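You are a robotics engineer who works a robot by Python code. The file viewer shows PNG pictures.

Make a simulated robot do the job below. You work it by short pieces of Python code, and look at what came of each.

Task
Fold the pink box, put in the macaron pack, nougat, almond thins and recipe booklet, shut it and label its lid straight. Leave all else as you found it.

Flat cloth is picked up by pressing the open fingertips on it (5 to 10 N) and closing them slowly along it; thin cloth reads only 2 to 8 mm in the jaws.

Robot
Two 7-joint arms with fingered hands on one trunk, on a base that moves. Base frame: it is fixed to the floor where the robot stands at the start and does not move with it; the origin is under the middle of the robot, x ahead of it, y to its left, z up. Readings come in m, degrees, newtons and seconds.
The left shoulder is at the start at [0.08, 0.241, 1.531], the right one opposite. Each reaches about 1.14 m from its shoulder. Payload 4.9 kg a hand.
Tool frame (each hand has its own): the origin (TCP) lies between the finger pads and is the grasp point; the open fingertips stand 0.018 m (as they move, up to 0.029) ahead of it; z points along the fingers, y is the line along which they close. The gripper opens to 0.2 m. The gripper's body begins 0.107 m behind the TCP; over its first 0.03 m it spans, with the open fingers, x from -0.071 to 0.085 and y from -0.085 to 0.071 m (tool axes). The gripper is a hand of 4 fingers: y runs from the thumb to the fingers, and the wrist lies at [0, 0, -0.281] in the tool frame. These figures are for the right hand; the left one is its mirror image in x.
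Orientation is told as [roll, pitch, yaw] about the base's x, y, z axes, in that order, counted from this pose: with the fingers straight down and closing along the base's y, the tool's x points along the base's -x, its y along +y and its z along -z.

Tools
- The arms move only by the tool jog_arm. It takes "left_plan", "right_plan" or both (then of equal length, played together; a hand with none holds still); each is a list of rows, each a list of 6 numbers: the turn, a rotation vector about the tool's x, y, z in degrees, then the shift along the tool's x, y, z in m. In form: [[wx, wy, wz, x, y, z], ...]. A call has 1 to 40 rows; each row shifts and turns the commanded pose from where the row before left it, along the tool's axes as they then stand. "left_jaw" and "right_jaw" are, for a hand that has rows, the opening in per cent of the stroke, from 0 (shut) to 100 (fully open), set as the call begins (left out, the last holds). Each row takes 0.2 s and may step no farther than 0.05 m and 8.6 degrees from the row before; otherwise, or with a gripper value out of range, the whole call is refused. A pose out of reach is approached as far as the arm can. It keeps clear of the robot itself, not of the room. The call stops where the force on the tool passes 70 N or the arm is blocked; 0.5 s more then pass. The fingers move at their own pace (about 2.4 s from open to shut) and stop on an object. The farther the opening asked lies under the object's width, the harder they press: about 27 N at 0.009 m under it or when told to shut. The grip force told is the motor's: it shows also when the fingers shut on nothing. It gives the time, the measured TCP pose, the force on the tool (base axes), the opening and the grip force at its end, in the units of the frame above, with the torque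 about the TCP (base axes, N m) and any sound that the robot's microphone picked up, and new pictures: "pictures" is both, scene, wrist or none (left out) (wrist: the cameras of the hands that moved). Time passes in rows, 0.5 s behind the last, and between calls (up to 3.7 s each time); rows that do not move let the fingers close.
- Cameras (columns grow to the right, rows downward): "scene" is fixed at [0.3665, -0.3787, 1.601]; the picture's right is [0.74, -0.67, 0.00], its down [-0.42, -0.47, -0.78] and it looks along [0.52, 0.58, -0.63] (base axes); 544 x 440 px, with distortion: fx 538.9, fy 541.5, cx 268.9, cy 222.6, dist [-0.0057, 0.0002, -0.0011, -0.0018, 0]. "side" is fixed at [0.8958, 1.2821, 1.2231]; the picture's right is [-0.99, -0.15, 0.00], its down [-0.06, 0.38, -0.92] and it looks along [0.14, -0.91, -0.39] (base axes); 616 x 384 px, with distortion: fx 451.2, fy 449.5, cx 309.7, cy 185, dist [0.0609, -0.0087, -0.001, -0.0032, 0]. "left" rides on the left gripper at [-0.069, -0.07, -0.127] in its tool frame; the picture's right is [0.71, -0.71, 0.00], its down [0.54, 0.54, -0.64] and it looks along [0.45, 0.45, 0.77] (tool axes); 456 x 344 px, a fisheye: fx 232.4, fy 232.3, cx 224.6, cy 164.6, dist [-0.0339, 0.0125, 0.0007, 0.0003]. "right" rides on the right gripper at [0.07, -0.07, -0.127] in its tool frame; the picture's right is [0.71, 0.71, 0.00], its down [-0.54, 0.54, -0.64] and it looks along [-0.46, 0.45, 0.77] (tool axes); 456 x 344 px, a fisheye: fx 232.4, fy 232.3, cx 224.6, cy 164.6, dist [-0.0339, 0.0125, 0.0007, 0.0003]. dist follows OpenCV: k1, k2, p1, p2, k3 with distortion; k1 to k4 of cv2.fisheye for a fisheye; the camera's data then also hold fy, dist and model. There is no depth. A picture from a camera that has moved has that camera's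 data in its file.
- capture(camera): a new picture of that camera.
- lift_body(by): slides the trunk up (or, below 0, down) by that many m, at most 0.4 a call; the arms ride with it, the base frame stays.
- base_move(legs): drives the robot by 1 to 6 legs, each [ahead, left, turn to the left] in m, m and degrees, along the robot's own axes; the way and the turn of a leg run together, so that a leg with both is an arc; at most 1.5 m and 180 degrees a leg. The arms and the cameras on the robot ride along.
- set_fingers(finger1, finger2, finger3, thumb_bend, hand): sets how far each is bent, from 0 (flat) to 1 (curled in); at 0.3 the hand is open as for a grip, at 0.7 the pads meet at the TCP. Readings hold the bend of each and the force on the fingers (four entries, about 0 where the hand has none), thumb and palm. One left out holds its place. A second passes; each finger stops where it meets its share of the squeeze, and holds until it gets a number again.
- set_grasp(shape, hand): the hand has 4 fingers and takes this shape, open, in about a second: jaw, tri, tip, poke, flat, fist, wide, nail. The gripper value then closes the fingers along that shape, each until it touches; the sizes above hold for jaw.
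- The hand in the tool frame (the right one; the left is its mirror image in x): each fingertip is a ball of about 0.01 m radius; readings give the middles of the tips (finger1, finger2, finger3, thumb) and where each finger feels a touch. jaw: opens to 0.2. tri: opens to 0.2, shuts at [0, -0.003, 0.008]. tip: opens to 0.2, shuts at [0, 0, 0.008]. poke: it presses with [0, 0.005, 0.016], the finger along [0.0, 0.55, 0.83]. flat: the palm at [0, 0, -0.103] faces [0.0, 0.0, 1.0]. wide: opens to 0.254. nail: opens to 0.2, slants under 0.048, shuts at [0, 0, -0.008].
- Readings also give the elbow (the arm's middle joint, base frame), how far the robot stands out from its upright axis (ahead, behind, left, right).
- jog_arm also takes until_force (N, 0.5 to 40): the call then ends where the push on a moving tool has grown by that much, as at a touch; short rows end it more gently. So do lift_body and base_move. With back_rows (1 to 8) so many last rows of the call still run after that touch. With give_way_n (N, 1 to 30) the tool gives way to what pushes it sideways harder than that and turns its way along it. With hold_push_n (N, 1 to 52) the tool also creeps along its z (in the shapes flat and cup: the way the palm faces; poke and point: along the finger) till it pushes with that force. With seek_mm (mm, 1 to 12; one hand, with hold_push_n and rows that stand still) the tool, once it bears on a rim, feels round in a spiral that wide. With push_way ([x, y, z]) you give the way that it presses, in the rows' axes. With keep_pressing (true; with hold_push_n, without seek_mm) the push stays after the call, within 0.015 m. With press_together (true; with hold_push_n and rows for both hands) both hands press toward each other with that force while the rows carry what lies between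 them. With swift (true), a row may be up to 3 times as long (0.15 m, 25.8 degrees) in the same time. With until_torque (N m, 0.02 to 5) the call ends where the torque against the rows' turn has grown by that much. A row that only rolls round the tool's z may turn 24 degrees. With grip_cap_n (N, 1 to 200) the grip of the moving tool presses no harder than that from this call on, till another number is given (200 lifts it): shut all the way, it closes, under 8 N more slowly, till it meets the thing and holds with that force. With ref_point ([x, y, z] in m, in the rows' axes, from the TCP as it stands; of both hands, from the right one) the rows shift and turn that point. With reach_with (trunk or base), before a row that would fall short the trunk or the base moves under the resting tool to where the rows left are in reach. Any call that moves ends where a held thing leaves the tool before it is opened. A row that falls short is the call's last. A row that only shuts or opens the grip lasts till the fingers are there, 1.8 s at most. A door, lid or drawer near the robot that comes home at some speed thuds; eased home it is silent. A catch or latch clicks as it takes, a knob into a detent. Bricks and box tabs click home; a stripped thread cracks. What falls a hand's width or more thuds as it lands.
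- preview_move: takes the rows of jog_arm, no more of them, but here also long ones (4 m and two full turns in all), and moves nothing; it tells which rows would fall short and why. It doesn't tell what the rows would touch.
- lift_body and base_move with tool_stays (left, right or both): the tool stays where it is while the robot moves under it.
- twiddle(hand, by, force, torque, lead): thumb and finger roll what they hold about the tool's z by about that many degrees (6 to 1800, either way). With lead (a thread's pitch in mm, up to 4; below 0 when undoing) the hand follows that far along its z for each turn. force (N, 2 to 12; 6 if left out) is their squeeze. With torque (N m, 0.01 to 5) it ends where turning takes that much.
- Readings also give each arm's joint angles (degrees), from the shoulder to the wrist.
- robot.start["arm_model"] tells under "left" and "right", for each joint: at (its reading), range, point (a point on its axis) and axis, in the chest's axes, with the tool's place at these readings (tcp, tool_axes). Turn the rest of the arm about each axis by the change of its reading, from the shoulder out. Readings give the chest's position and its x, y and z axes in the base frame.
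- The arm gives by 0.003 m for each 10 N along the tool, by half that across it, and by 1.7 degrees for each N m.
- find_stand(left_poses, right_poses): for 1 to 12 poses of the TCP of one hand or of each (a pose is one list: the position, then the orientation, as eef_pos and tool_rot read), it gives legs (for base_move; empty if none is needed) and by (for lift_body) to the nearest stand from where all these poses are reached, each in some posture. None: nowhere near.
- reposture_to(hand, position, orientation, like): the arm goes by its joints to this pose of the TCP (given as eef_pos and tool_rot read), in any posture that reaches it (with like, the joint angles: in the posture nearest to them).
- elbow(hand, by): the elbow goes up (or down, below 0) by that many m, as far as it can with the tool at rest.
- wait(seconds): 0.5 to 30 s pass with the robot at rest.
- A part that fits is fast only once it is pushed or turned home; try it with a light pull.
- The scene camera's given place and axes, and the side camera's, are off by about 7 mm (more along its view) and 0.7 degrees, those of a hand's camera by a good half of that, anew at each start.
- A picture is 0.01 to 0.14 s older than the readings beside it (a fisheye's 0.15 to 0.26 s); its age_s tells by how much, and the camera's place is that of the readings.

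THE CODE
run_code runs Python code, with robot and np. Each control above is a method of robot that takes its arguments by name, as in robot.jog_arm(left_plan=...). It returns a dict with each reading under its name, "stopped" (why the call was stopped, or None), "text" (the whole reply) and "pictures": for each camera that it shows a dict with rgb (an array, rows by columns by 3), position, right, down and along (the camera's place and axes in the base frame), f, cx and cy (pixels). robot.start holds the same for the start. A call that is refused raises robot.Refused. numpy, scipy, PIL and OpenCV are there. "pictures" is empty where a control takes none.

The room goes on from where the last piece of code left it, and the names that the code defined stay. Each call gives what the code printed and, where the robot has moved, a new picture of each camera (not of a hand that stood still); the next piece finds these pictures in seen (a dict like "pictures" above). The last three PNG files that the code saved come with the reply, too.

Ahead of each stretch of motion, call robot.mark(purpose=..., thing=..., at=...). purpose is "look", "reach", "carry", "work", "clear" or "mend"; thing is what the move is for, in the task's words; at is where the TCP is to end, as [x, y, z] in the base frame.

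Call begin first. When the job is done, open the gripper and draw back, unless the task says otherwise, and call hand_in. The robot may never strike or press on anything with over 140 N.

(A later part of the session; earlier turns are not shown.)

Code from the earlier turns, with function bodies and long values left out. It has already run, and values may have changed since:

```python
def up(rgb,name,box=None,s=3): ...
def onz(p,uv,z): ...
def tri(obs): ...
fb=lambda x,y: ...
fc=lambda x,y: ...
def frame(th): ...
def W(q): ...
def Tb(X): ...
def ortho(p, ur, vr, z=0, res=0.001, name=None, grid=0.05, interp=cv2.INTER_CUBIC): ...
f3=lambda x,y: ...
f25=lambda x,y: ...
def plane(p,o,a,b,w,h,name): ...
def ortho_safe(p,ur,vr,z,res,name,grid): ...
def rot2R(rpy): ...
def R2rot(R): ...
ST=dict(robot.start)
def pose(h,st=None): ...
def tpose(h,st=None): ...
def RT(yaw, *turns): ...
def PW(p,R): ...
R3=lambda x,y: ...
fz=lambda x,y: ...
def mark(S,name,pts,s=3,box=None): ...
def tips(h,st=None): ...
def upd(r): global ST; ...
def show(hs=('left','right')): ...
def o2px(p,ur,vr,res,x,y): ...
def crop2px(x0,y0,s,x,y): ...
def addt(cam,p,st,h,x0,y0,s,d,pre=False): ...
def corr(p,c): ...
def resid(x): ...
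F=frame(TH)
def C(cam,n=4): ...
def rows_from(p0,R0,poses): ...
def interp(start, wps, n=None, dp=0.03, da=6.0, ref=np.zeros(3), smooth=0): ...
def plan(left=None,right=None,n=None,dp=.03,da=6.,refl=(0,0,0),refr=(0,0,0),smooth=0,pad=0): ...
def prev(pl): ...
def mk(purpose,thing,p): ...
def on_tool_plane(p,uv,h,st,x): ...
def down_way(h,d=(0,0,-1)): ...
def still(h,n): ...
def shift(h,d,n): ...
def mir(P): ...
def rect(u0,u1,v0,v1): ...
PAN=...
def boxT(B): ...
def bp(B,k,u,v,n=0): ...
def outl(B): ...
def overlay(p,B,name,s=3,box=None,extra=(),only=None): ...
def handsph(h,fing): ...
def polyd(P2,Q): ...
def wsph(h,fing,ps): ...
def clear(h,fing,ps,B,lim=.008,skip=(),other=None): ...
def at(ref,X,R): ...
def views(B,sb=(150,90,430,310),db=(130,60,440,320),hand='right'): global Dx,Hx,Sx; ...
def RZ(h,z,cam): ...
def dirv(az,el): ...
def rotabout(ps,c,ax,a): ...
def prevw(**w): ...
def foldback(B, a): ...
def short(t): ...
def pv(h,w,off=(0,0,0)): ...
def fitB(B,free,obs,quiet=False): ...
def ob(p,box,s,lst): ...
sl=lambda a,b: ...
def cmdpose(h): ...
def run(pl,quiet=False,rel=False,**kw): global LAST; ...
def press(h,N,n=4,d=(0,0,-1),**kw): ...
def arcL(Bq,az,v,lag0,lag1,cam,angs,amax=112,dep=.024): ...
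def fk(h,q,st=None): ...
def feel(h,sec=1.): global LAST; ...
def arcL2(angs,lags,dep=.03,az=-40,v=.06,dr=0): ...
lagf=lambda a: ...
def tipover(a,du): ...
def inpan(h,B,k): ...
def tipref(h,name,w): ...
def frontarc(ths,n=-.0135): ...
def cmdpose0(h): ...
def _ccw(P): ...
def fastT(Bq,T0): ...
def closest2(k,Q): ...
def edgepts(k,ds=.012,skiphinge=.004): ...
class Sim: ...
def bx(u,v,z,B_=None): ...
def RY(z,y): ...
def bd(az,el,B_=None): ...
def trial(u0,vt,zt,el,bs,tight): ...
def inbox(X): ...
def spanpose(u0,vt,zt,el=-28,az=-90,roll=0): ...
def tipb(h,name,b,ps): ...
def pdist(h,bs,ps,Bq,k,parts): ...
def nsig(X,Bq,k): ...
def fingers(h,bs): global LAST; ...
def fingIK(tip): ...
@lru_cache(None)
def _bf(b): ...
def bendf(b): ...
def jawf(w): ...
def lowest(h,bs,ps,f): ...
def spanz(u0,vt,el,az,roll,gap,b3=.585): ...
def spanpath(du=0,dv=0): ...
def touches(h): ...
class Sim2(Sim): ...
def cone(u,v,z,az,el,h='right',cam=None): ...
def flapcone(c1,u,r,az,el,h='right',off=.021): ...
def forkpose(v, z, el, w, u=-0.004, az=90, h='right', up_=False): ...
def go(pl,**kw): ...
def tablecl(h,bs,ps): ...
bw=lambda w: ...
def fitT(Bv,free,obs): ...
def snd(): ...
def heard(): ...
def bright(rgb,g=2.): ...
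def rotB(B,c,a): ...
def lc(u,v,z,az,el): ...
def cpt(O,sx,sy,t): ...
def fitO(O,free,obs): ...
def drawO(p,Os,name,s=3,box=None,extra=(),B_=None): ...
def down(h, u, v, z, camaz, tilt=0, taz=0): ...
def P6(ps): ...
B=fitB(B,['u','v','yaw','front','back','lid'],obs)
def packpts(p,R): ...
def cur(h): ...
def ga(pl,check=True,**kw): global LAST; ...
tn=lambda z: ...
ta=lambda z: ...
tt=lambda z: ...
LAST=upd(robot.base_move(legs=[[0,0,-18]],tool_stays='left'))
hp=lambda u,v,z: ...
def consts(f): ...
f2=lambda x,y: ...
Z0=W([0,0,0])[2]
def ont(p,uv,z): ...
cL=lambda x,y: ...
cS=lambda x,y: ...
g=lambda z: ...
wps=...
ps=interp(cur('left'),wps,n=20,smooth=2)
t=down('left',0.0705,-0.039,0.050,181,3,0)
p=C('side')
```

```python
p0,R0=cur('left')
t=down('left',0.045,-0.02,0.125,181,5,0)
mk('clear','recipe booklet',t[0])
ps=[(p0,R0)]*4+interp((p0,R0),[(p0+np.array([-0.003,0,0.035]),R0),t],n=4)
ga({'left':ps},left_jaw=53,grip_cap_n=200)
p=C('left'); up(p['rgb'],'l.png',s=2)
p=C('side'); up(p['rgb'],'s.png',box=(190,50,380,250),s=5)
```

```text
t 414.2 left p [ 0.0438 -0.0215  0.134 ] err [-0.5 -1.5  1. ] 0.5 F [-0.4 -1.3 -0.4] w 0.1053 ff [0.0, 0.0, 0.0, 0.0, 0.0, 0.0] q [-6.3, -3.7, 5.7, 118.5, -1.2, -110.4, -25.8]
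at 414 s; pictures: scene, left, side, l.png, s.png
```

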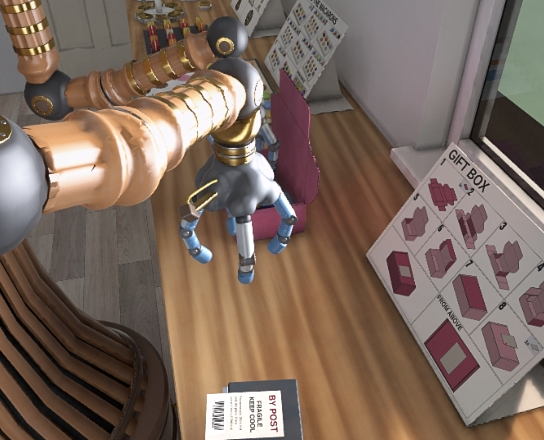

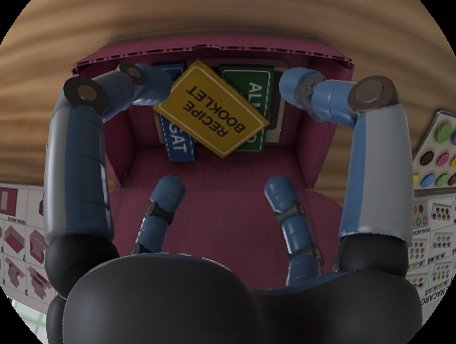

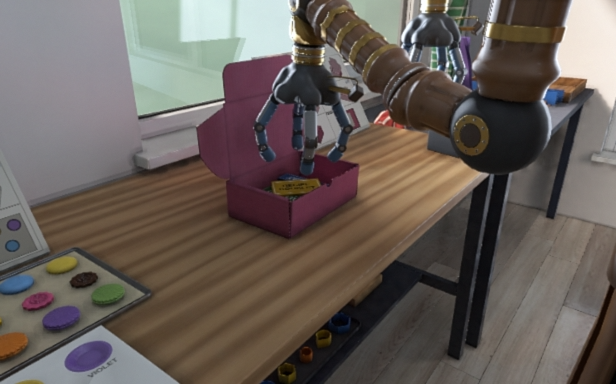

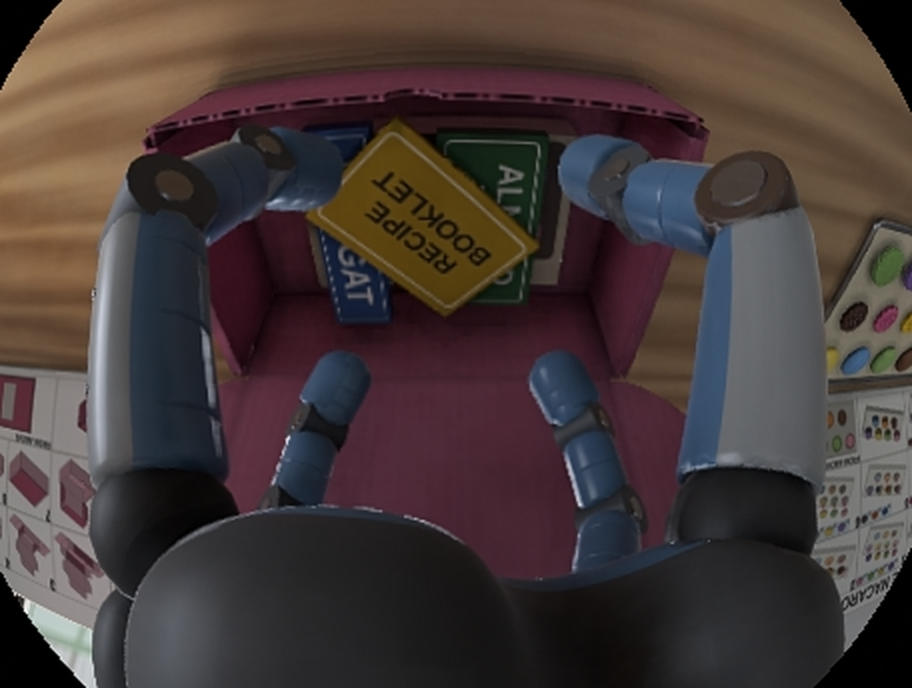

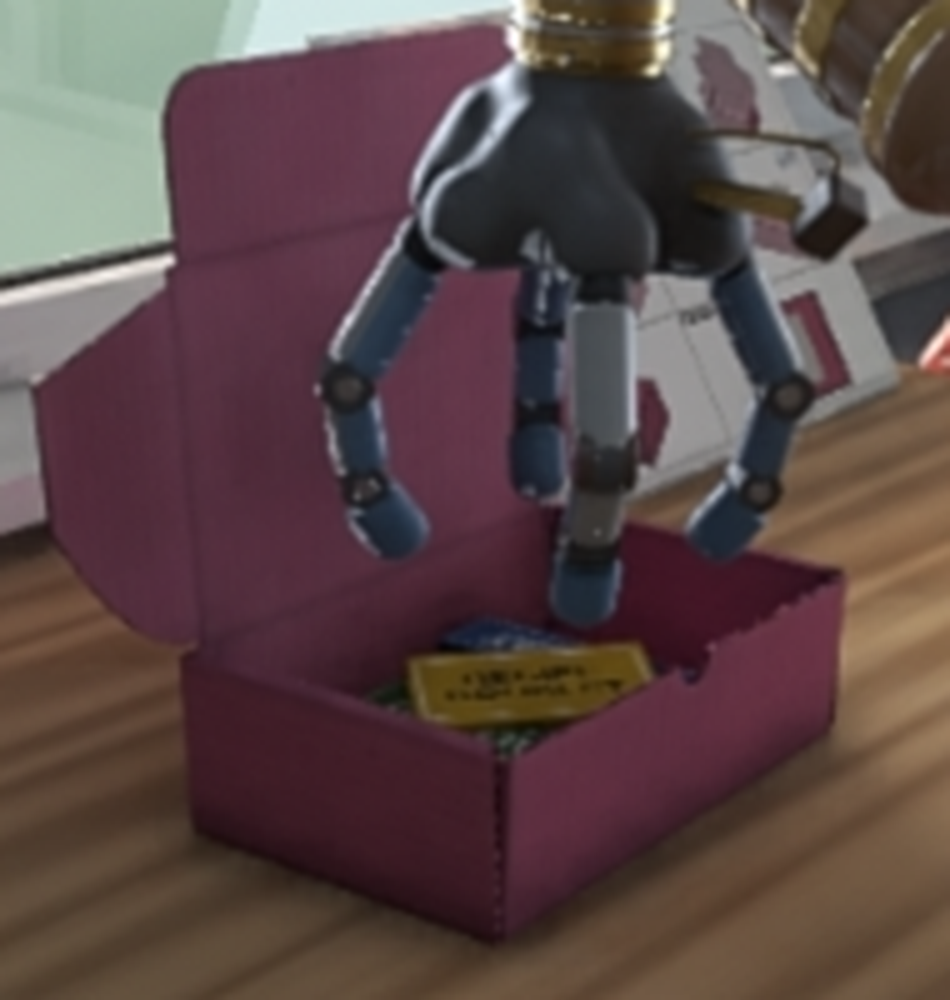

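```python
print(list(PAN.keys()))
for k in PAN: 
    if k in('lid','wL','wR','tuck','back'): print(k,PAN[k])
print(LAST['robot x, y, heading'],Tb(np.array([0,0,0.])),LAST['chest position'])
from scipy.spatial.transform import Rotation as Rot
def Rz(a): return Rot.from_euler('z',a,degrees=True).as_matrix()
def basepose():
    x,y,hd=LAST['robot x, y, heading']
    q=Tb(np.array([x,y,Z0])); return q[0],q[1],hd+28.7
print(basepose())
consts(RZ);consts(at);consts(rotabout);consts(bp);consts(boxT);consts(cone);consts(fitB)
print(np.degrees(np.arctan2(F[1,0],F[0,0])))
```

```text
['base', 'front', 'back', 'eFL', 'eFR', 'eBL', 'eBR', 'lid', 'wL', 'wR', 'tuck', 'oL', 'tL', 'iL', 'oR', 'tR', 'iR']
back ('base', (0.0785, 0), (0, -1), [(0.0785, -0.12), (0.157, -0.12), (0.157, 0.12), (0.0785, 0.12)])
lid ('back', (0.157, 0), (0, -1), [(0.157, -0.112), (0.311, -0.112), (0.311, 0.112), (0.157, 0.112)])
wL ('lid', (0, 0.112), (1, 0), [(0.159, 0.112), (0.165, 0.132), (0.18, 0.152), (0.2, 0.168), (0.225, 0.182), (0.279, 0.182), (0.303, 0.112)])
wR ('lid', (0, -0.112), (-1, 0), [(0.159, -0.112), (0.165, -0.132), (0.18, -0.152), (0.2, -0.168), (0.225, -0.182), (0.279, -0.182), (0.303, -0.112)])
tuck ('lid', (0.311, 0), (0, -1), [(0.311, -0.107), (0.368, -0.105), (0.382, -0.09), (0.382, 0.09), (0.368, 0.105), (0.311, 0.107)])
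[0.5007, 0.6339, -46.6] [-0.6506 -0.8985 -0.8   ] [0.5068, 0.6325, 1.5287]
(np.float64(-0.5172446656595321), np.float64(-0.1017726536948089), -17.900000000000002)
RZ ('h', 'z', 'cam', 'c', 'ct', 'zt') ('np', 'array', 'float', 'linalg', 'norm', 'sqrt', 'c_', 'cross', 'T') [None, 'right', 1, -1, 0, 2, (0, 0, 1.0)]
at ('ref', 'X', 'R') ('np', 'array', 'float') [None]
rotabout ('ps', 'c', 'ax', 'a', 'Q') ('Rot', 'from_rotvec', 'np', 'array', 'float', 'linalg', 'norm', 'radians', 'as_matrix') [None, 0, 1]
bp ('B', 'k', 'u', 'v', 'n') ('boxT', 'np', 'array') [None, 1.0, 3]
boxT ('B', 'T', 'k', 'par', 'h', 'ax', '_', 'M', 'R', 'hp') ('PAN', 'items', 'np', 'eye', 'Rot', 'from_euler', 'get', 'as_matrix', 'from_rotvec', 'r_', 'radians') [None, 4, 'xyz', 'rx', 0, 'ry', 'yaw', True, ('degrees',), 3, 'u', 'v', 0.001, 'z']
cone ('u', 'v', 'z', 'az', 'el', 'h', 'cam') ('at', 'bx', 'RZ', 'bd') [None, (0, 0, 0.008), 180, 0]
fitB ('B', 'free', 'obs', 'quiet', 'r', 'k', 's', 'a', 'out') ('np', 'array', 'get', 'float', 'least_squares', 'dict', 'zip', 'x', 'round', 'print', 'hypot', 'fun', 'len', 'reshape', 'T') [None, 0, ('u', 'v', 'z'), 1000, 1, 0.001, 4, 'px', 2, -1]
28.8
at 414 s; pictures: none, as the robot has not moved
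```

```python
def wingpose(h,Bs,tilt=20,s=0.105,d=0.045,back=0,lead=0,cam='edge'):
    k='wL' if h=='left' else 'wR'; sg=1 if h=='left' else -1
    R=boxT(dict(Bs,**{k:Bs.get(k,0)+lead}))[k][:3,:3]
    sd=R[:,0]; dd=sg*R[:,1]; t=np.radians(tilt)
    z=-(np.cos(t)*sd+np.sin(t)*dd)
    c=dd if cam=='edge' else -R[:,2]
    return at((0,0,0.008),bp(Bs,k,0.157+s,sg*(0.112+d))-back*z,RZ(h,z,c))
def St(w=0,lid=5,tuck=0,**k): return dict(B,wL=w,wR=w,lid=lid,tuck=tuck,**k)
def frombase(ps,nb):
    # pose that the hand would need now to be equivalent to ps from base nb=(u,v,heading)
    u,v,hd=basepose(); Q=Rz(hd-nb[2])
    return (Q@(ps[0]-np.array([nb[0],nb[1],0]))+np.array([u,v,0]),Q@ps[1])
for tilt in [20,25]:
  for w,lid in [(0,5),(50,5),(96,5),(96,30),(96,45),(96,50),(96,55)]:
    Bs=St(w,lid)
    pl_=wingpose('left',Bs,tilt); pr_=wingpose('right',Bs,tilt)
    print(tilt,w,lid,np.round(pl_[0],3),np.round(pr_[0],3),clear('left',[jawf(0.0)]*4,pl_,Bs,lim=0.012,skip=('wL',),other=('right',[jawf(0.0)]*4,pr_)) if False else clear('left',[jawf(0.006)]*4,pl_,Bs,lim=0.012,skip=('wL',)),'| open',clear('left',[jawf(0.03)]*4,pl_,Bs,lim=0.004,skip=('wL',)))
```

```text
20 0 5 [0.153 0.125 0.192] [ 0.159 -0.194  0.192] [] | open []
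20 50 5 [0.116 0.108 0.191] [ 0.122 -0.178  0.191] [] | open []
20 96 5 [0.106 0.072 0.191] [ 0.11  -0.142  0.191] [] | open []
20 96 30 [0.063 0.071 0.16 ] [ 0.068 -0.143  0.16 ] [] | open []
20 96 45 [0.046 0.071 0.134] [ 0.05  -0.143  0.134] [] | open []
20 96 50 [0.041 0.07  0.124] [ 0.045 -0.144  0.124] [] | open []
20 96 55 [0.038 0.07  0.114] [ 0.042 -0.144  0.114] ['f10-front(in) 8', 'f11-front(in) 8', 'th0-front(out) 11', 'th1-front(in) 9', 'th0-eFL(out) 12', 'th1-eFL(out) 8', 'th2-eFL(out) 8', 'th0-oL(out) 9', 'th1-oL(out) 5', 'th2-oL(out) 5', 'th0-tL(out) 11', 'th1-tL(out) 5', 'th2-tL(out) 5', 'th1-iL(in) 8', 'th2-iL(in) 8'] | open ['f10-front(out) 1', 'f11-front(out) 1', 'th2-eFL(out) 4', 'th1-oL(out) 1', 'th2-oL(out) -0', 'th1-tL(out) 1', 'th2-tL(out) -0']
25 0 5 [0.153 0.126 0.192] [ 0.159 -0.195  0.192] [] | open []
25 50 5 [0.116 0.108 0.191] [ 0.121 -0.178  0.191] [] | open []
25 96 5 [0.106 0.072 0.191] [ 0.11  -0.142  0.191] [] | open []
25 96 30 [0.063 0.071 0.16 ] [ 0.067 -0.143  0.16 ] [] | open []
25 96 45 [0.045 0.07  0.133] [ 0.049 -0.143  0.133] [] | open []
25 96 50 [0.041 0.07  0.124] [ 0.045 -0.143  0.124] [] | open []
25 96 55 [0.037 0.07  0.114] [ 0.042 -0.144  0.114] ['f10-front(in) 2', 'f11-front(in) 2', 'th0-front(out) 7', 'th1-front(in) 6', 'th0-eFL(out) 8', 'th1-eFL(out) 5', 'th2-eFL(out) 6', 'th0-oL(out) 5', 'th1-oL(out) 2', 'th2-oL(out) 3', 'th0-tL(out) 7', 'th1-tL(out) 2', 'th2-tL(out) 3', 'th1-iL(in) 6', 'th2-iL(in) 6'] | open ['f10-front(out) -5', 'f11-front(out) -5', 'th1-eFL(out) 3', 'th2-eFL(out) 3', 'th1-oL(out) -1', 'th2-oL(out) -1', 'th1-tL(out) -1', 'th2-tL(out) -1', 'th2-iL(in) 4']
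at 414 s; pictures: none, as the robot has not moved
```

```python
def tuckpinch(h,Bs,tilt=20,r=0.047,vin=0.092,back=0,lead=0,cam='in'):
    sg=1 if h=='left' else -1
    R=boxT(dict(Bs,tuck=Bs['tuck']+lead))['tuck'][:3,:3]; t=np.radians(tilt)
    z=-sg*R[:,1]*np.cos(t)-R[:,0]*np.sin(t)
    c={'in':R[:,2],'out':-R[:,2],'tip':R[:,0],'hinge':-R[:,0]}[cam]
    return at((0,0,0.008),bp(Bs,'tuck',0.311+r,sg*vin)-back*z,RZ(h,z,c))
def padpose(h,Bs,k,u,v,el,az=0,cam=(0,0,1),gap=0,pair='low'):
    # shut cone; hand comes from elevation el (on the robot's side), the touching pair of balls at flat (u,v) on the outer face
    z=bd(az,-el,Bs); R=RZ(h,z,cam); N=-boxT(Bs)[k][:3,2]
    balls=np.array([[.013,0,.008],[0,.013,.008],[-.013,0,.008],[0,-.013,.008]])@R.T
    dn=balls@N; i=np.argsort(dn); c=balls[i[:2]].mean(0); c=c+(dn[i[0]]-c@N)*N
    return (bp(Bs,k,u,v)+N*(0.0125+gap)-c,R)
print(bd(0,-30,B))
NB=(-0.645,-0.036,0)
def seqprev(h,wps,nb=NB):
    w=[frombase(p,nb) for p in wps]
    ps=[]; s=tpose(h); 
    for q in w:
        ps+=interp(s,[q],dp=0.25,da=45); s=q
    if len(ps)>40: print('too many',len(ps))
    t=prev({h:ps[:40]}); return len(ps),t.split('\nleft fingertips')[0].split('\nright fingertips')[0]
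for nb in [(-0.645,-0.036,0),(-0.70,-0.036,0),(-0.58,-0.036,0)]:
  for h in ['left','right']:
    w=[wingpose(h,St(0),back=0.06),wingpose(h,St(0)),wingpose(h,St(50)),wingpose(h,St(96)),wingpose(h,St(96,25)),wingpose(h,St(96,47)),wingpose(h,St(96,47),back=0.04)]
    print(nb,h,seqprev(h,w,nb))
```

```text
[ 0.8659  0.0166 -0.5   ]
(-0.645, -0.036, 0) left (11, 'every row is in reach')
(-0.645, -0.036, 0) right (10, 'every row is in reach')
(-0.7, -0.036, 0) left (11, 'every row is in reach')
(-0.7, -0.036, 0) right (10, 'every row is in reach')
(-0.58, -0.036, 0) left (11, 'every row is in reach')
(-0.58, -0.036, 0) right (9, 'every row is in reach')
at 414 s; pictures: scene, side
```

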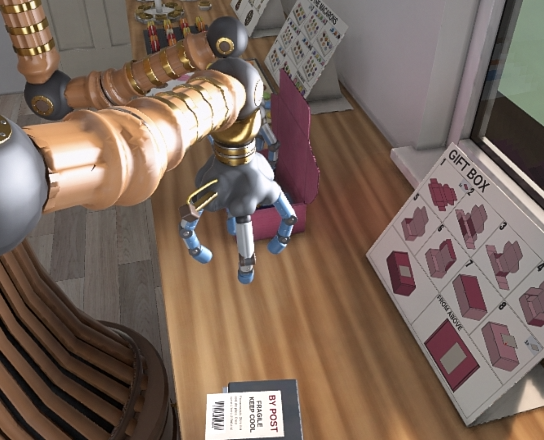

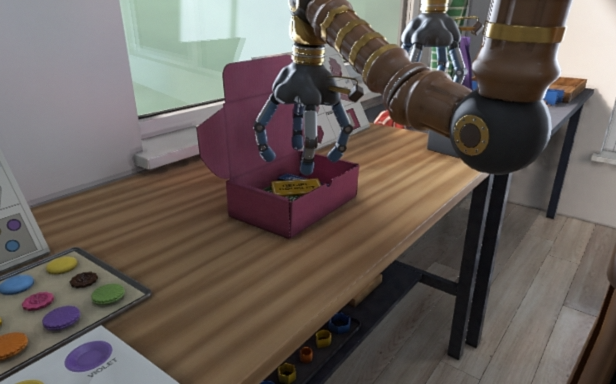

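```python
def wingseq(h): return [wingpose(h,St(0),back=0.06),wingpose(h,St(0)),wingpose(h,St(96)),wingpose(h,St(96,47)),wingpose(h,St(96,47),back=0.04)]
for tk in [0,40,60,70,76]:
    Bs=St(90,44,tk)
    for tilt in [15,25]:
        p=tuckpinch('right',Bs,tilt)
        print(tk,tilt,np.round(p[0],3),clear('right',[jawf(0.006)]*4,p,Bs,lim=0.012,skip=('tuck',)),'| open',clear('right',[jawf(0.024)]*4,p,Bs,lim=0.004,skip=('tuck',)))
for nb in [(-0.645,-0.036,0),(-0.70,-0.036,0)]:
  for h in ['right','left']:
    for cam in ['in','out','tip','hinge']:
        w=wingseq(h)+[tuckpinch(h,St(90,44,0),25,back=0.05,cam=cam),tuckpinch(h,St(90,44,0),25,cam=cam),tuckpinch(h,St(90,44,70),25,cam=cam),tuckpinch(h,St(90,44,70),25,back=0.04,cam=cam)]
        print(nb,h,cam,seqprev(h,w,nb))
```

```text
0 15 [ 0.03  -0.137  0.236] [] | open []
0 25 [ 0.029 -0.136  0.237] [] | open []
40 15 [ 0.012 -0.137  0.207] [] | open []
40 25 [ 0.011 -0.136  0.207] [] | open []
60 15 [ 0.012 -0.137  0.19 ] ['th1-wR(out) 5', 'th2-wR(out) 5'] | open ['th1-wR(out) -4', 'th2-wR(out) -4']
60 25 [ 0.011 -0.136  0.19 ] ['th1-wR(out) 9', 'th2-wR(out) 9'] | open ['th1-wR(out) 1', 'th2-wR(out) 1']
70 15 [ 0.014 -0.137  0.182] ['th1-wR(out) -1', 'th2-wR(out) -1'] | open ['th1-wR(out) -8', 'th2-wR(out) -9']
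70 25 [ 0.013 -0.136  0.181] ['th1-wR(out) 2', 'th2-wR(out) 2'] | open ['th1-wR(out) -3', 'th2-wR(out) -5']
76 15 [ 0.016 -0.137  0.177] ['th1-wR(out) -5', 'th2-wR(out) -5'] | open ['th1-wR(out) -8', 'th2-wR(out) -12']
76 25 [ 0.015 -0.136  0.176] ['th1-wR(out) -2', 'th2-wR(out) -2'] | open ['th1-wR(out) -4', 'th2-wR(out) -8']
(-0.645, -0.036, 0) right in (14, 'every row is in reach')
(-0.645, -0.036, 0) right out (16, 'every row is in reach')
(-0.645, -0.036, 0) right tip (15, 'every row is in reach')
(-0.645, -0.036, 0) right hinge (15, 'every row is in reach')
(-0.645, -0.036, 0) left in (15, 'every row is in reach')
(-0.645, -0.036, 0) left out (17, 'every row is in reach')
(-0.645, -0.036, 0) left tip (16, 'every row is in reach')
(-0.645, -0.036, 0) left hinge (16, 'every row is in reach')
(-0.7, -0.036, 0) right in (14, 'every row is in reach')
(-0.7, -0.036, 0) right out (16, 'every row is in reach')
(-0.7, -0.036, 0) right tip (15, 'every row is in reach')
(-0.7, -0.036, 0) right hinge (15, 'every row is in reach')
(-0.7, -0.036, 0) left in (15, 'every row is in reach')
(-0.7, -0.036, 0) left out (17, 'every row is in reach')
(-0.7, -0.036, 0) left tip (16, 'every row is in reach')
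(-0.7, -0.036, 0) left hinge (16, 'left hand would fall short: row 14, 15, 16 (row 14: joint 7 at its end (1 is at the shoulder); short by 0.024 m and 30.0 degrees; another posture of the arm reaches the last pose; with reach_with the robot looks for a place from which the rows are in reach)')
at 414 s; pictures: scene, side
```

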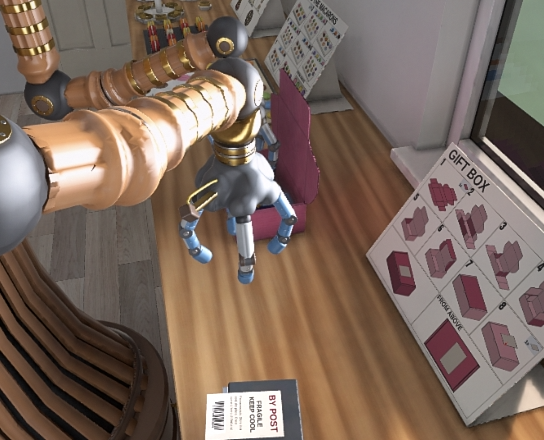

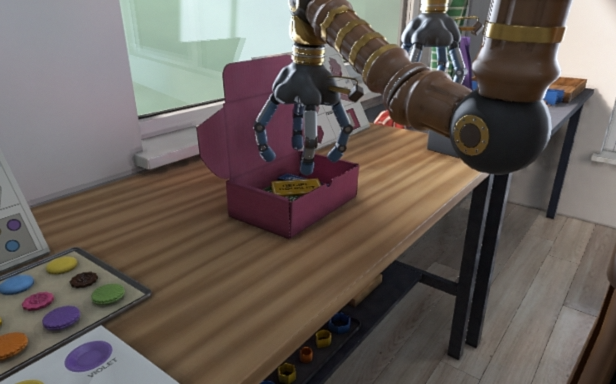

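```python
u,v,hd=basepose()
d=np.array([NB[0]-u,NB[1]-v,0]); turn=-hd+0.1
loc=Rz(-(hd+turn/2))@d
print(loc,turn, Rz(-hd)@d)
mk('reach','lid of the pink box',wingpose('left',St(0))[0])
upd(robot.base_move(legs=[[float(loc[0]),float(loc[1]),float(turn)]]))
CMD={'left':None,'right':None}
print(LAST['stopped'],basepose(),tpose('left')[0],tpose('right')[0],LAST['left_joint angles'],LAST['right_joint angles'])
for c in ['scene','side','right']:
    p=C(c); globals()['P_'+c]=p
overlay(P_scene,B,'a.png',s=4,box=(190,50,360,260))
overlay(P_side,B,'b.png',s=5,box=(185,45,375,250))
overlay(P_right,B,'c.png',s=2)
```

```text
[-0.1364  0.0452  0.    ] 18.000000000000004 [-0.1418  0.0233  0.    ]
None (np.float64(-0.5172446656595321), np.float64(-0.1017726536948089), -17.900000000000002) [-0.1335  0.214   0.1344] [-0.0949 -0.1746  0.2098] [-6.3, -3.7, 5.7, 118.5, -1.2, -110.4, -25.8] [45.4, 75.0, -112.2, 115.4, 66.2, -77.8, -29.3]
at 416 s; pictures: scene, right, left, side, a.png, b.png, c.png
```

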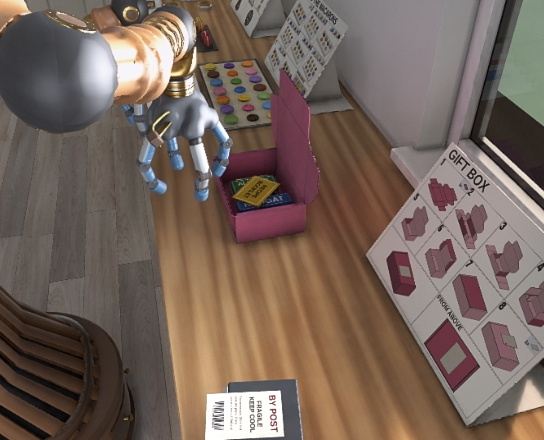

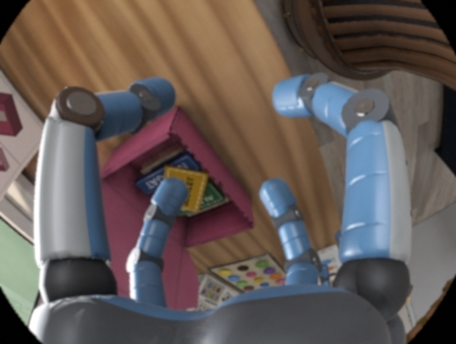

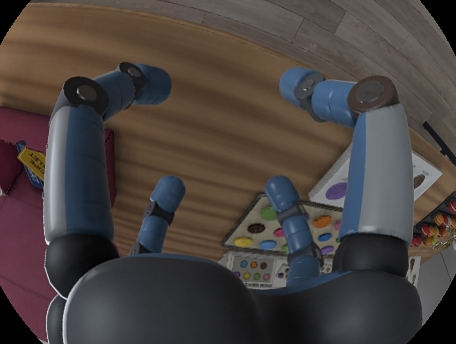

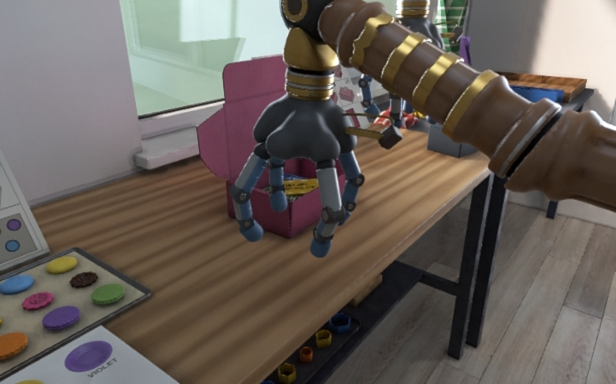

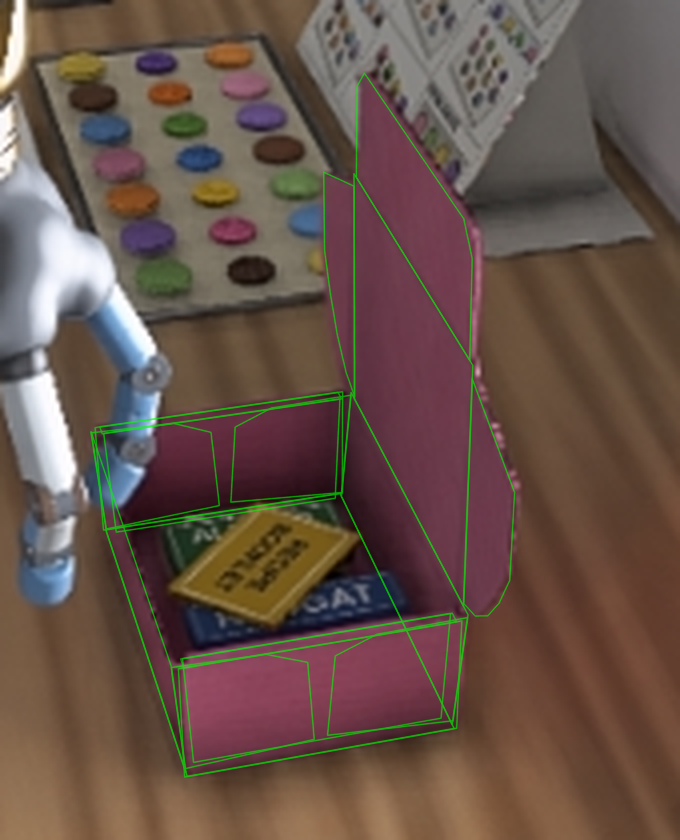

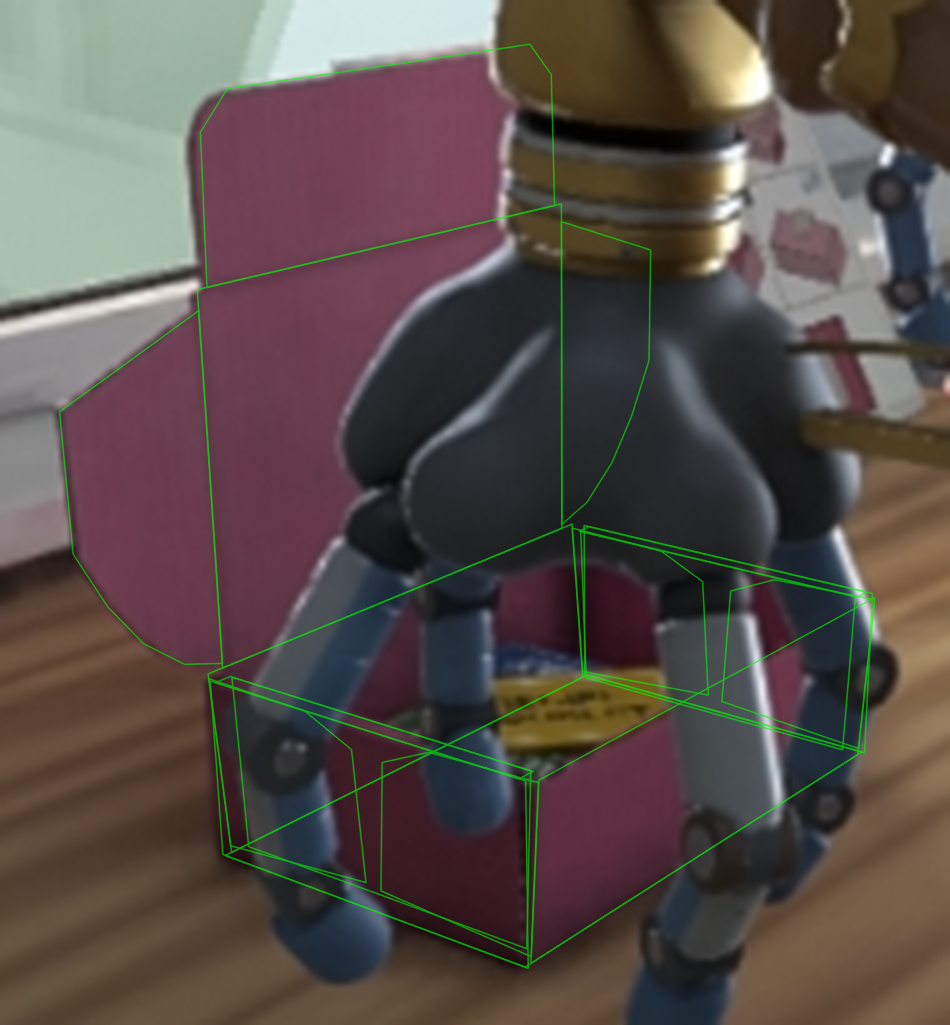

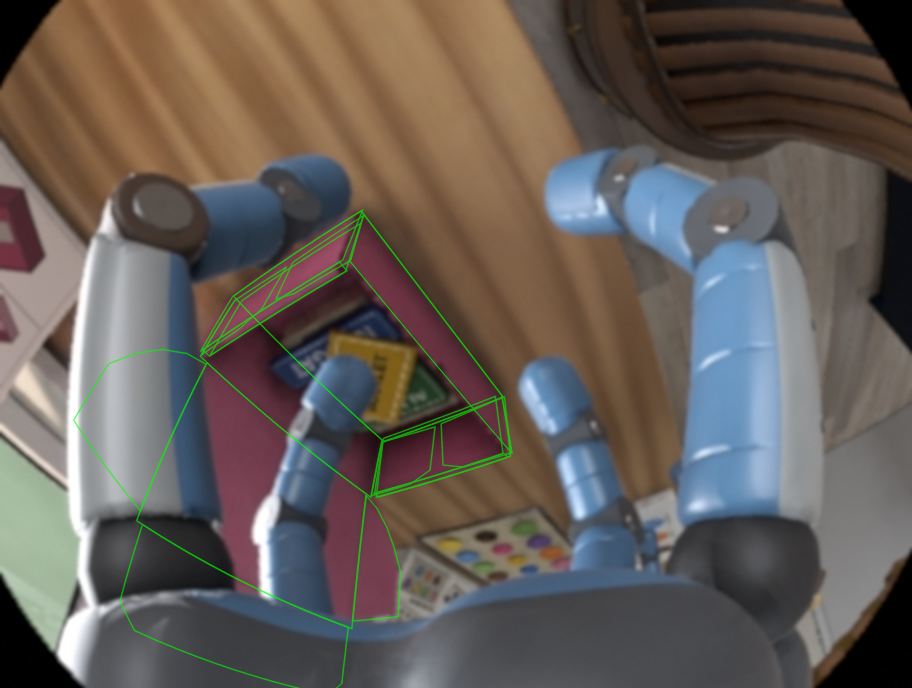

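```python
def basepose():
    x,y,hd=ST['robot x, y, heading']
    q=Tb(np.array([x,y,Z0])); return q[0],q[1],hd+28.8
print(basepose())
B['lid']=4.5
S0=St(0,4.5)
wl=[down('left',0.02,0.19,0.225,135,12,-70),wingpose('left',S0,back=0.075),wingpose('left',S0,back=0.045)]
wr=[down('right',0.03,-0.225,0.25,-110,12,70),wingpose('right',S0,back=0.075),wingpose('right',S0,back=0.045)]
pl={'left':interp(cur('left'),wl,n=17,smooth=1),'right':interp(cur('right'),wr,n=17,smooth=1)}
for i in range(17):
    w=max(0.046,0.1-0.016*i)
    print(i,clear('left',[jawf(w)]*4,pl['left'][i],S0,lim=0.015),clear('right',[jawf(w)]*4,pl['right'][i],S0,lim=0.015))
print(prev(pl)[:200])
```

```text
(np.float64(-0.6435689938310217), np.float64(-0.03348287325862799), 0.40000000000000213)
0 [] []
1 [] []
2 [] []
3 [] []
4 [] []
5 [] []
6 [] []
7 [] []
8 [] []
9 [] []
10 [] []
11 [] []
12 [] []
13 [] []
14 [] []
15 [] []
16 [] []
every row is in reach
left fingertips at the last pose, as now bent (base frame): [[1.186, 0.579, 1.011], [1.146, 0.506, 1.041], [1.225, 0.465, 1.041], [1.264, 0.539, 1.01]]
right fingertips at the la
at 416 s; pictures: scene, side
```

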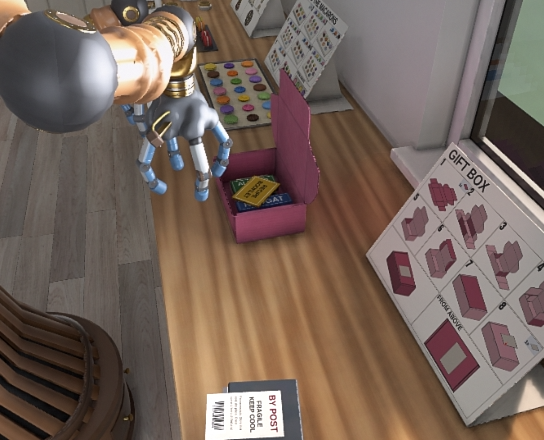

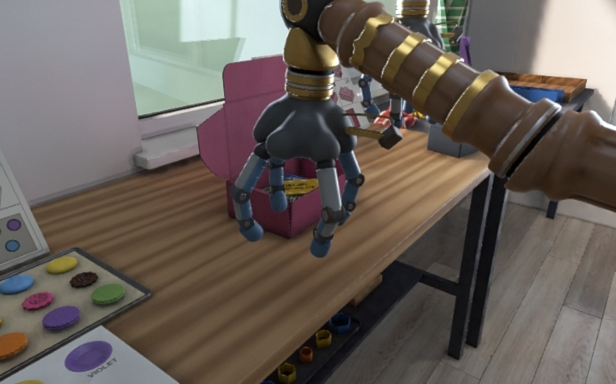

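```python
mk('reach','lid of the pink box (wings)',wingpose('left',S0)[0])
ga(pl,left_jaw=23,right_jaw=23,grip_cap_n=200)
for h in ['left','right']:
    p=C(h); globals()['P_'+h]=p; overlay(p,S0,h+'.png',s=2,only=['lid','wL','wR','tuck','base','oL','oR','front'])
```

```text
t 421.3 left p [0.1534 0.1429 0.2306] err [ 0.1  2.2 -3.5] 0.2 F [0.1 0.  0.1] w 0.0454 ff [0.0, 0.0, 0.0, 0.1, 0.0, 0.2] q [21.1, 41.0, -32.6, 72.1, 41.7, -101.7, -117.6]
t 421.3 right p [ 0.1619 -0.2086  0.2338] err [ 1.8  0.9 -0.3] 0.2 F [-0.3  0.3 -0.3] w 0.0456 ff [0.1, 0.2, 0.0, 0.0, 0.1, 0.1] q [37.8, 72.8, -96.0, 69.7, 93.5, -67.9, -106.7]
at 421 s; pictures: scene, right, left, side, left.png, right.png
```

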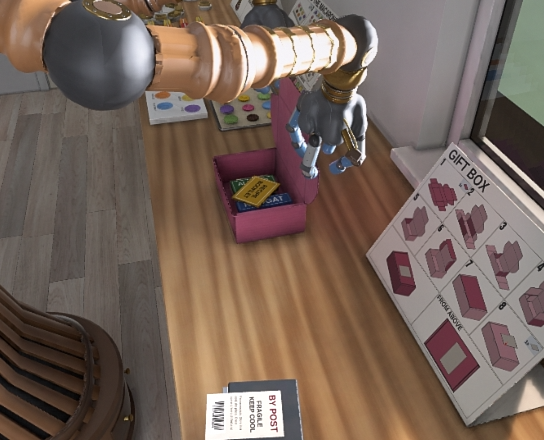

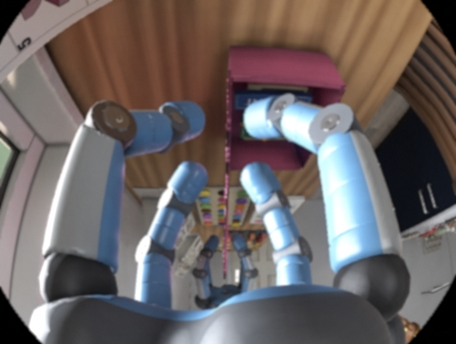

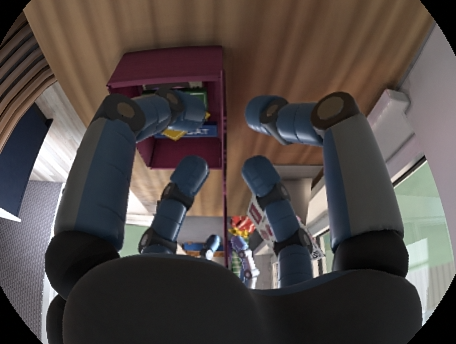

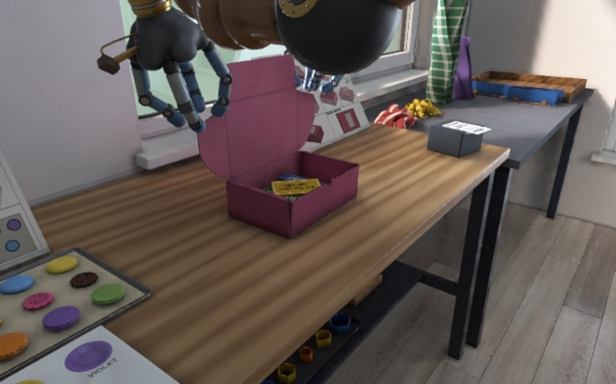

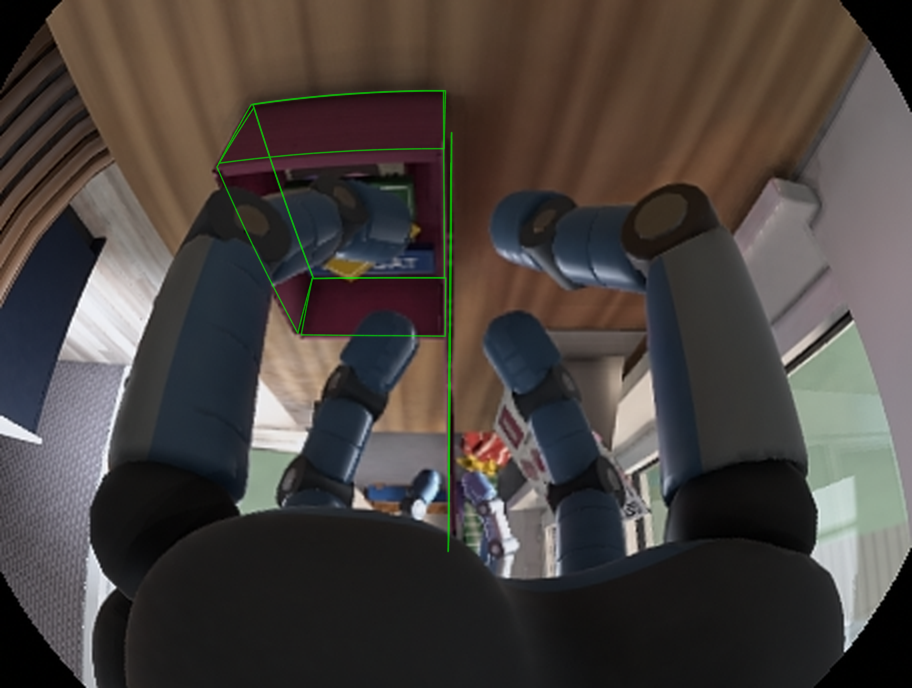

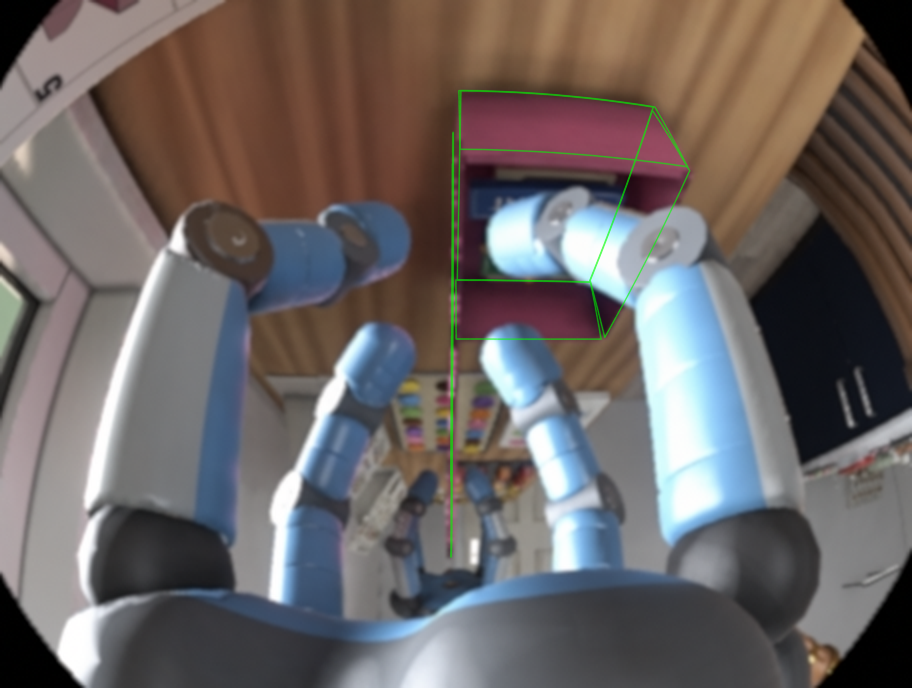

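```python
pl={h:interp(cur(h),[wingpose(h,S0)],n=4)+[wingpose(h,S0)] for h in ['left','right']}
ga(pl)
ga({h:[wingpose(h,S0)]*4 for h in ['left','right']},left_jaw=0,right_jaw=0)
print(ST['left_finger_force'],ST['right_finger_force'])
for h in ['left','right']:
    p=C(h); overlay(p,S0,h+'.png',s=2,only=['lid','wL','wR','tuck','base','oL','oR','front'])
```

```text
t 423.3 left p [0.1538 0.1295 0.1918] err [0.2 4.2 0. ] 0.2 F [0.1 0.9 0.2] w 0.0454 ff [0.1, 0.0, 0.0, 0.0, 0.0, 0.0] q [19.7, 39.8, -33.2, 68.4, 40.7, -97.1, -118.9]
t 423.3 right p [ 0.1612 -0.1936  0.1914] err [ 1.4  0.5 -0.4] 0.2 F [ 0.4  0.6 -0.1] w 0.0456 ff [0.1, 0.0, 0.1, 0.0, 0.0, 0.1] q [35.5, 69.5, -96.2, 66.3, 91.4, -65.9, -107.8]
t 425.9 left p [0.1543 0.1275 0.1897] err [ 0.6  2.2 -2.1] 0.3 F [ 0.1 -0.3  0. ] w 0.0079 ff [26.9, 26.4, 22.7, 0.0, 24.8, 0.0] q [19.6, 39.8, -33.2, 68.3, 40.7, -97.1, -118.9]
t 425.9 right p [ 0.1612 -0.1932  0.191 ] err [ 1.4  0.9 -0.8] 0.2 F [-0.3  0.3  0.2] w 0.0064 ff [26.2, 24.8, 21.9, 0.1, 25.2, 0.0] q [35.4, 69.5, -96.2, 66.2, 91.4, -65.9, -107.9]
26.5 26.5
at 426 s; pictures: scene, right, left, side, left.png, right.png
```

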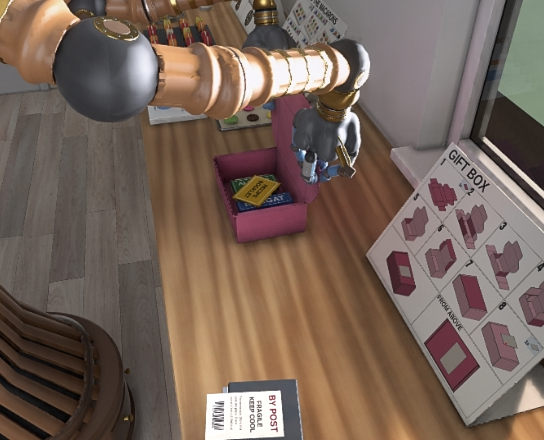

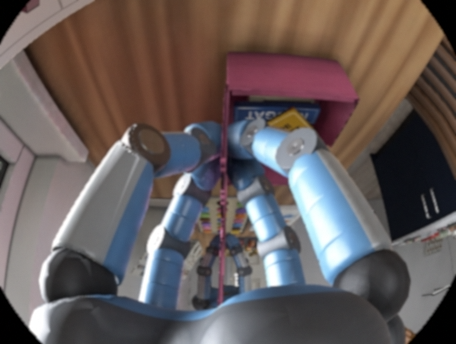

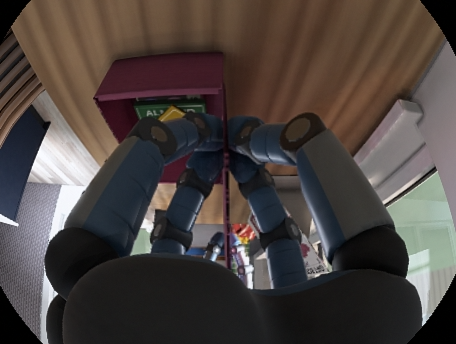

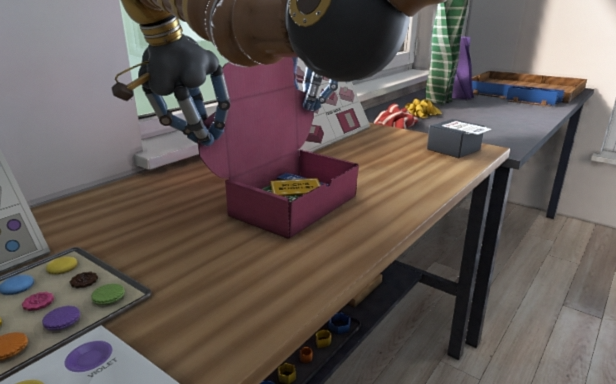

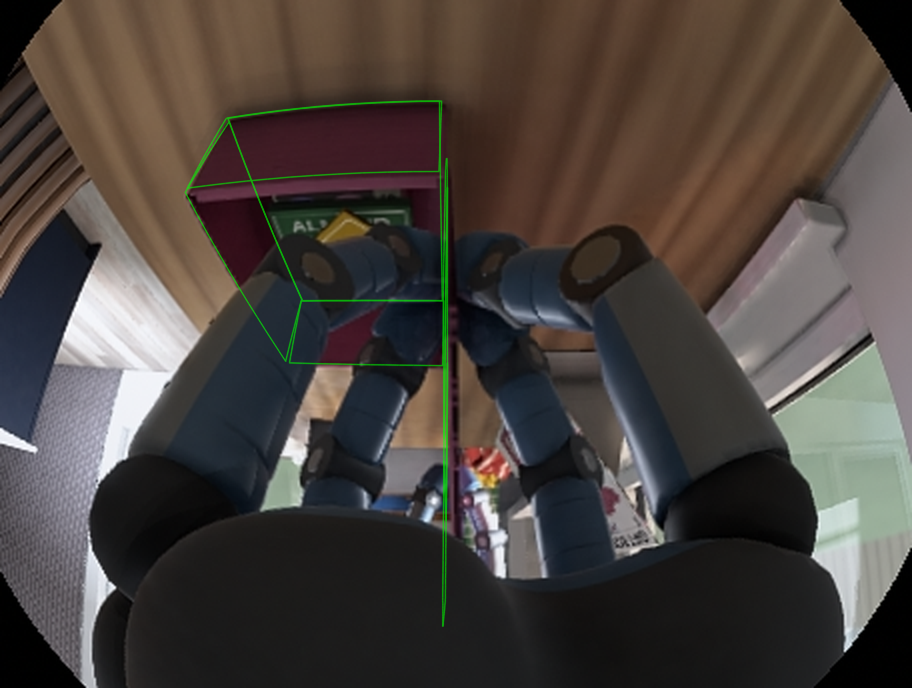

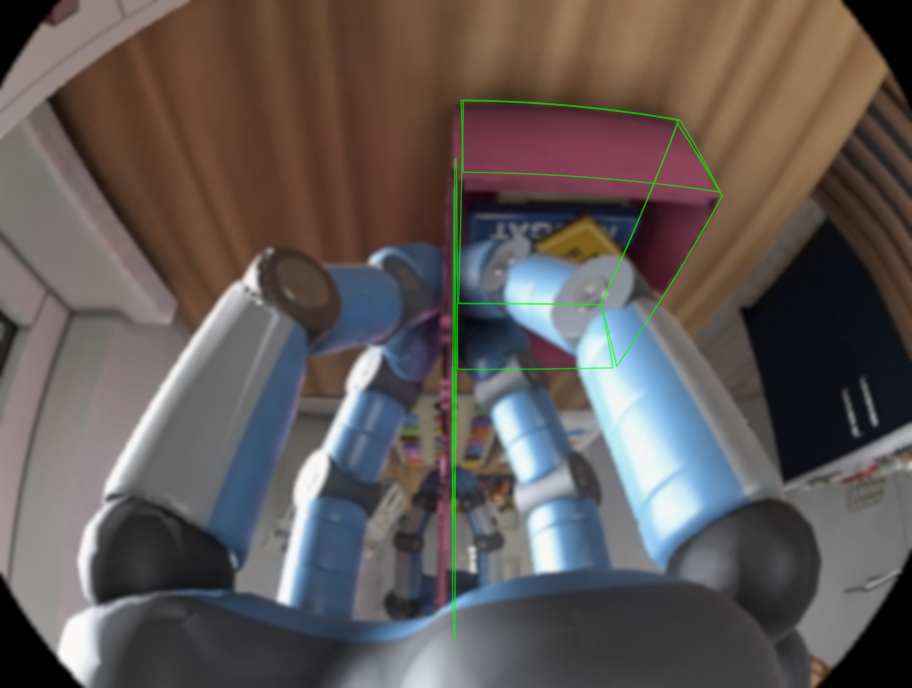

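```python
WP={'left':dict(s=0.1035,d=0.0465),'right':dict(s=0.1045,d=0.0445)}
def wp(h,w,lid,lead=0,back=0): return wingpose(h,St(w,lid),lead=lead,back=back,**WP[h])
angs=np.linspace(0,95,16)[1:]
pl={h:[wp(h,a,4.5,lead=min(2,a/6)) for a in angs]+[wp(h,95,4.5,2)] for h in ['left','right']}
mk('work','lid of the pink box (wings)',pl['left'][-1][0])
ga(pl)
S1=St(95,4.5)
for h in ['left','right']:
    p=C(h); overlay(p,S1,h+'.png',s=2,only=['lid','wL','wR','tuck','base','oL','oR','front','iL','iR'])
overlay(C('scene'),S1,'a.png',s=4,box=(190,50,360,260))
```

```text
t 429.6 left p [0.1054 0.0738 0.19  ] err [-0.3  1.5 -0.3] 0.3 F [ 1.  -0.4  0. ] w 0.0079 ff [30.0, 32.6, 21.2, 0.0, 29.6, 0.0] q [5.8, 21.9, -26.6, 94.4, 0.4, -96.1, -16.4]
t 429.6 right p [ 0.1132 -0.1432  0.1913] err [ 1.4 -0.1  0. ] 0.4 F [-0.6  1.3 -1.1] w 0.0063 ff [30.2, 30.6, 22.4, 0.0, 31.9, 0.0] q [36.5, 62.4, -98.3, 93.9, 42.6, -76.7, 24.7]
at 430 s; pictures: scene, right, left, side, left.png, right.png, a.png
```

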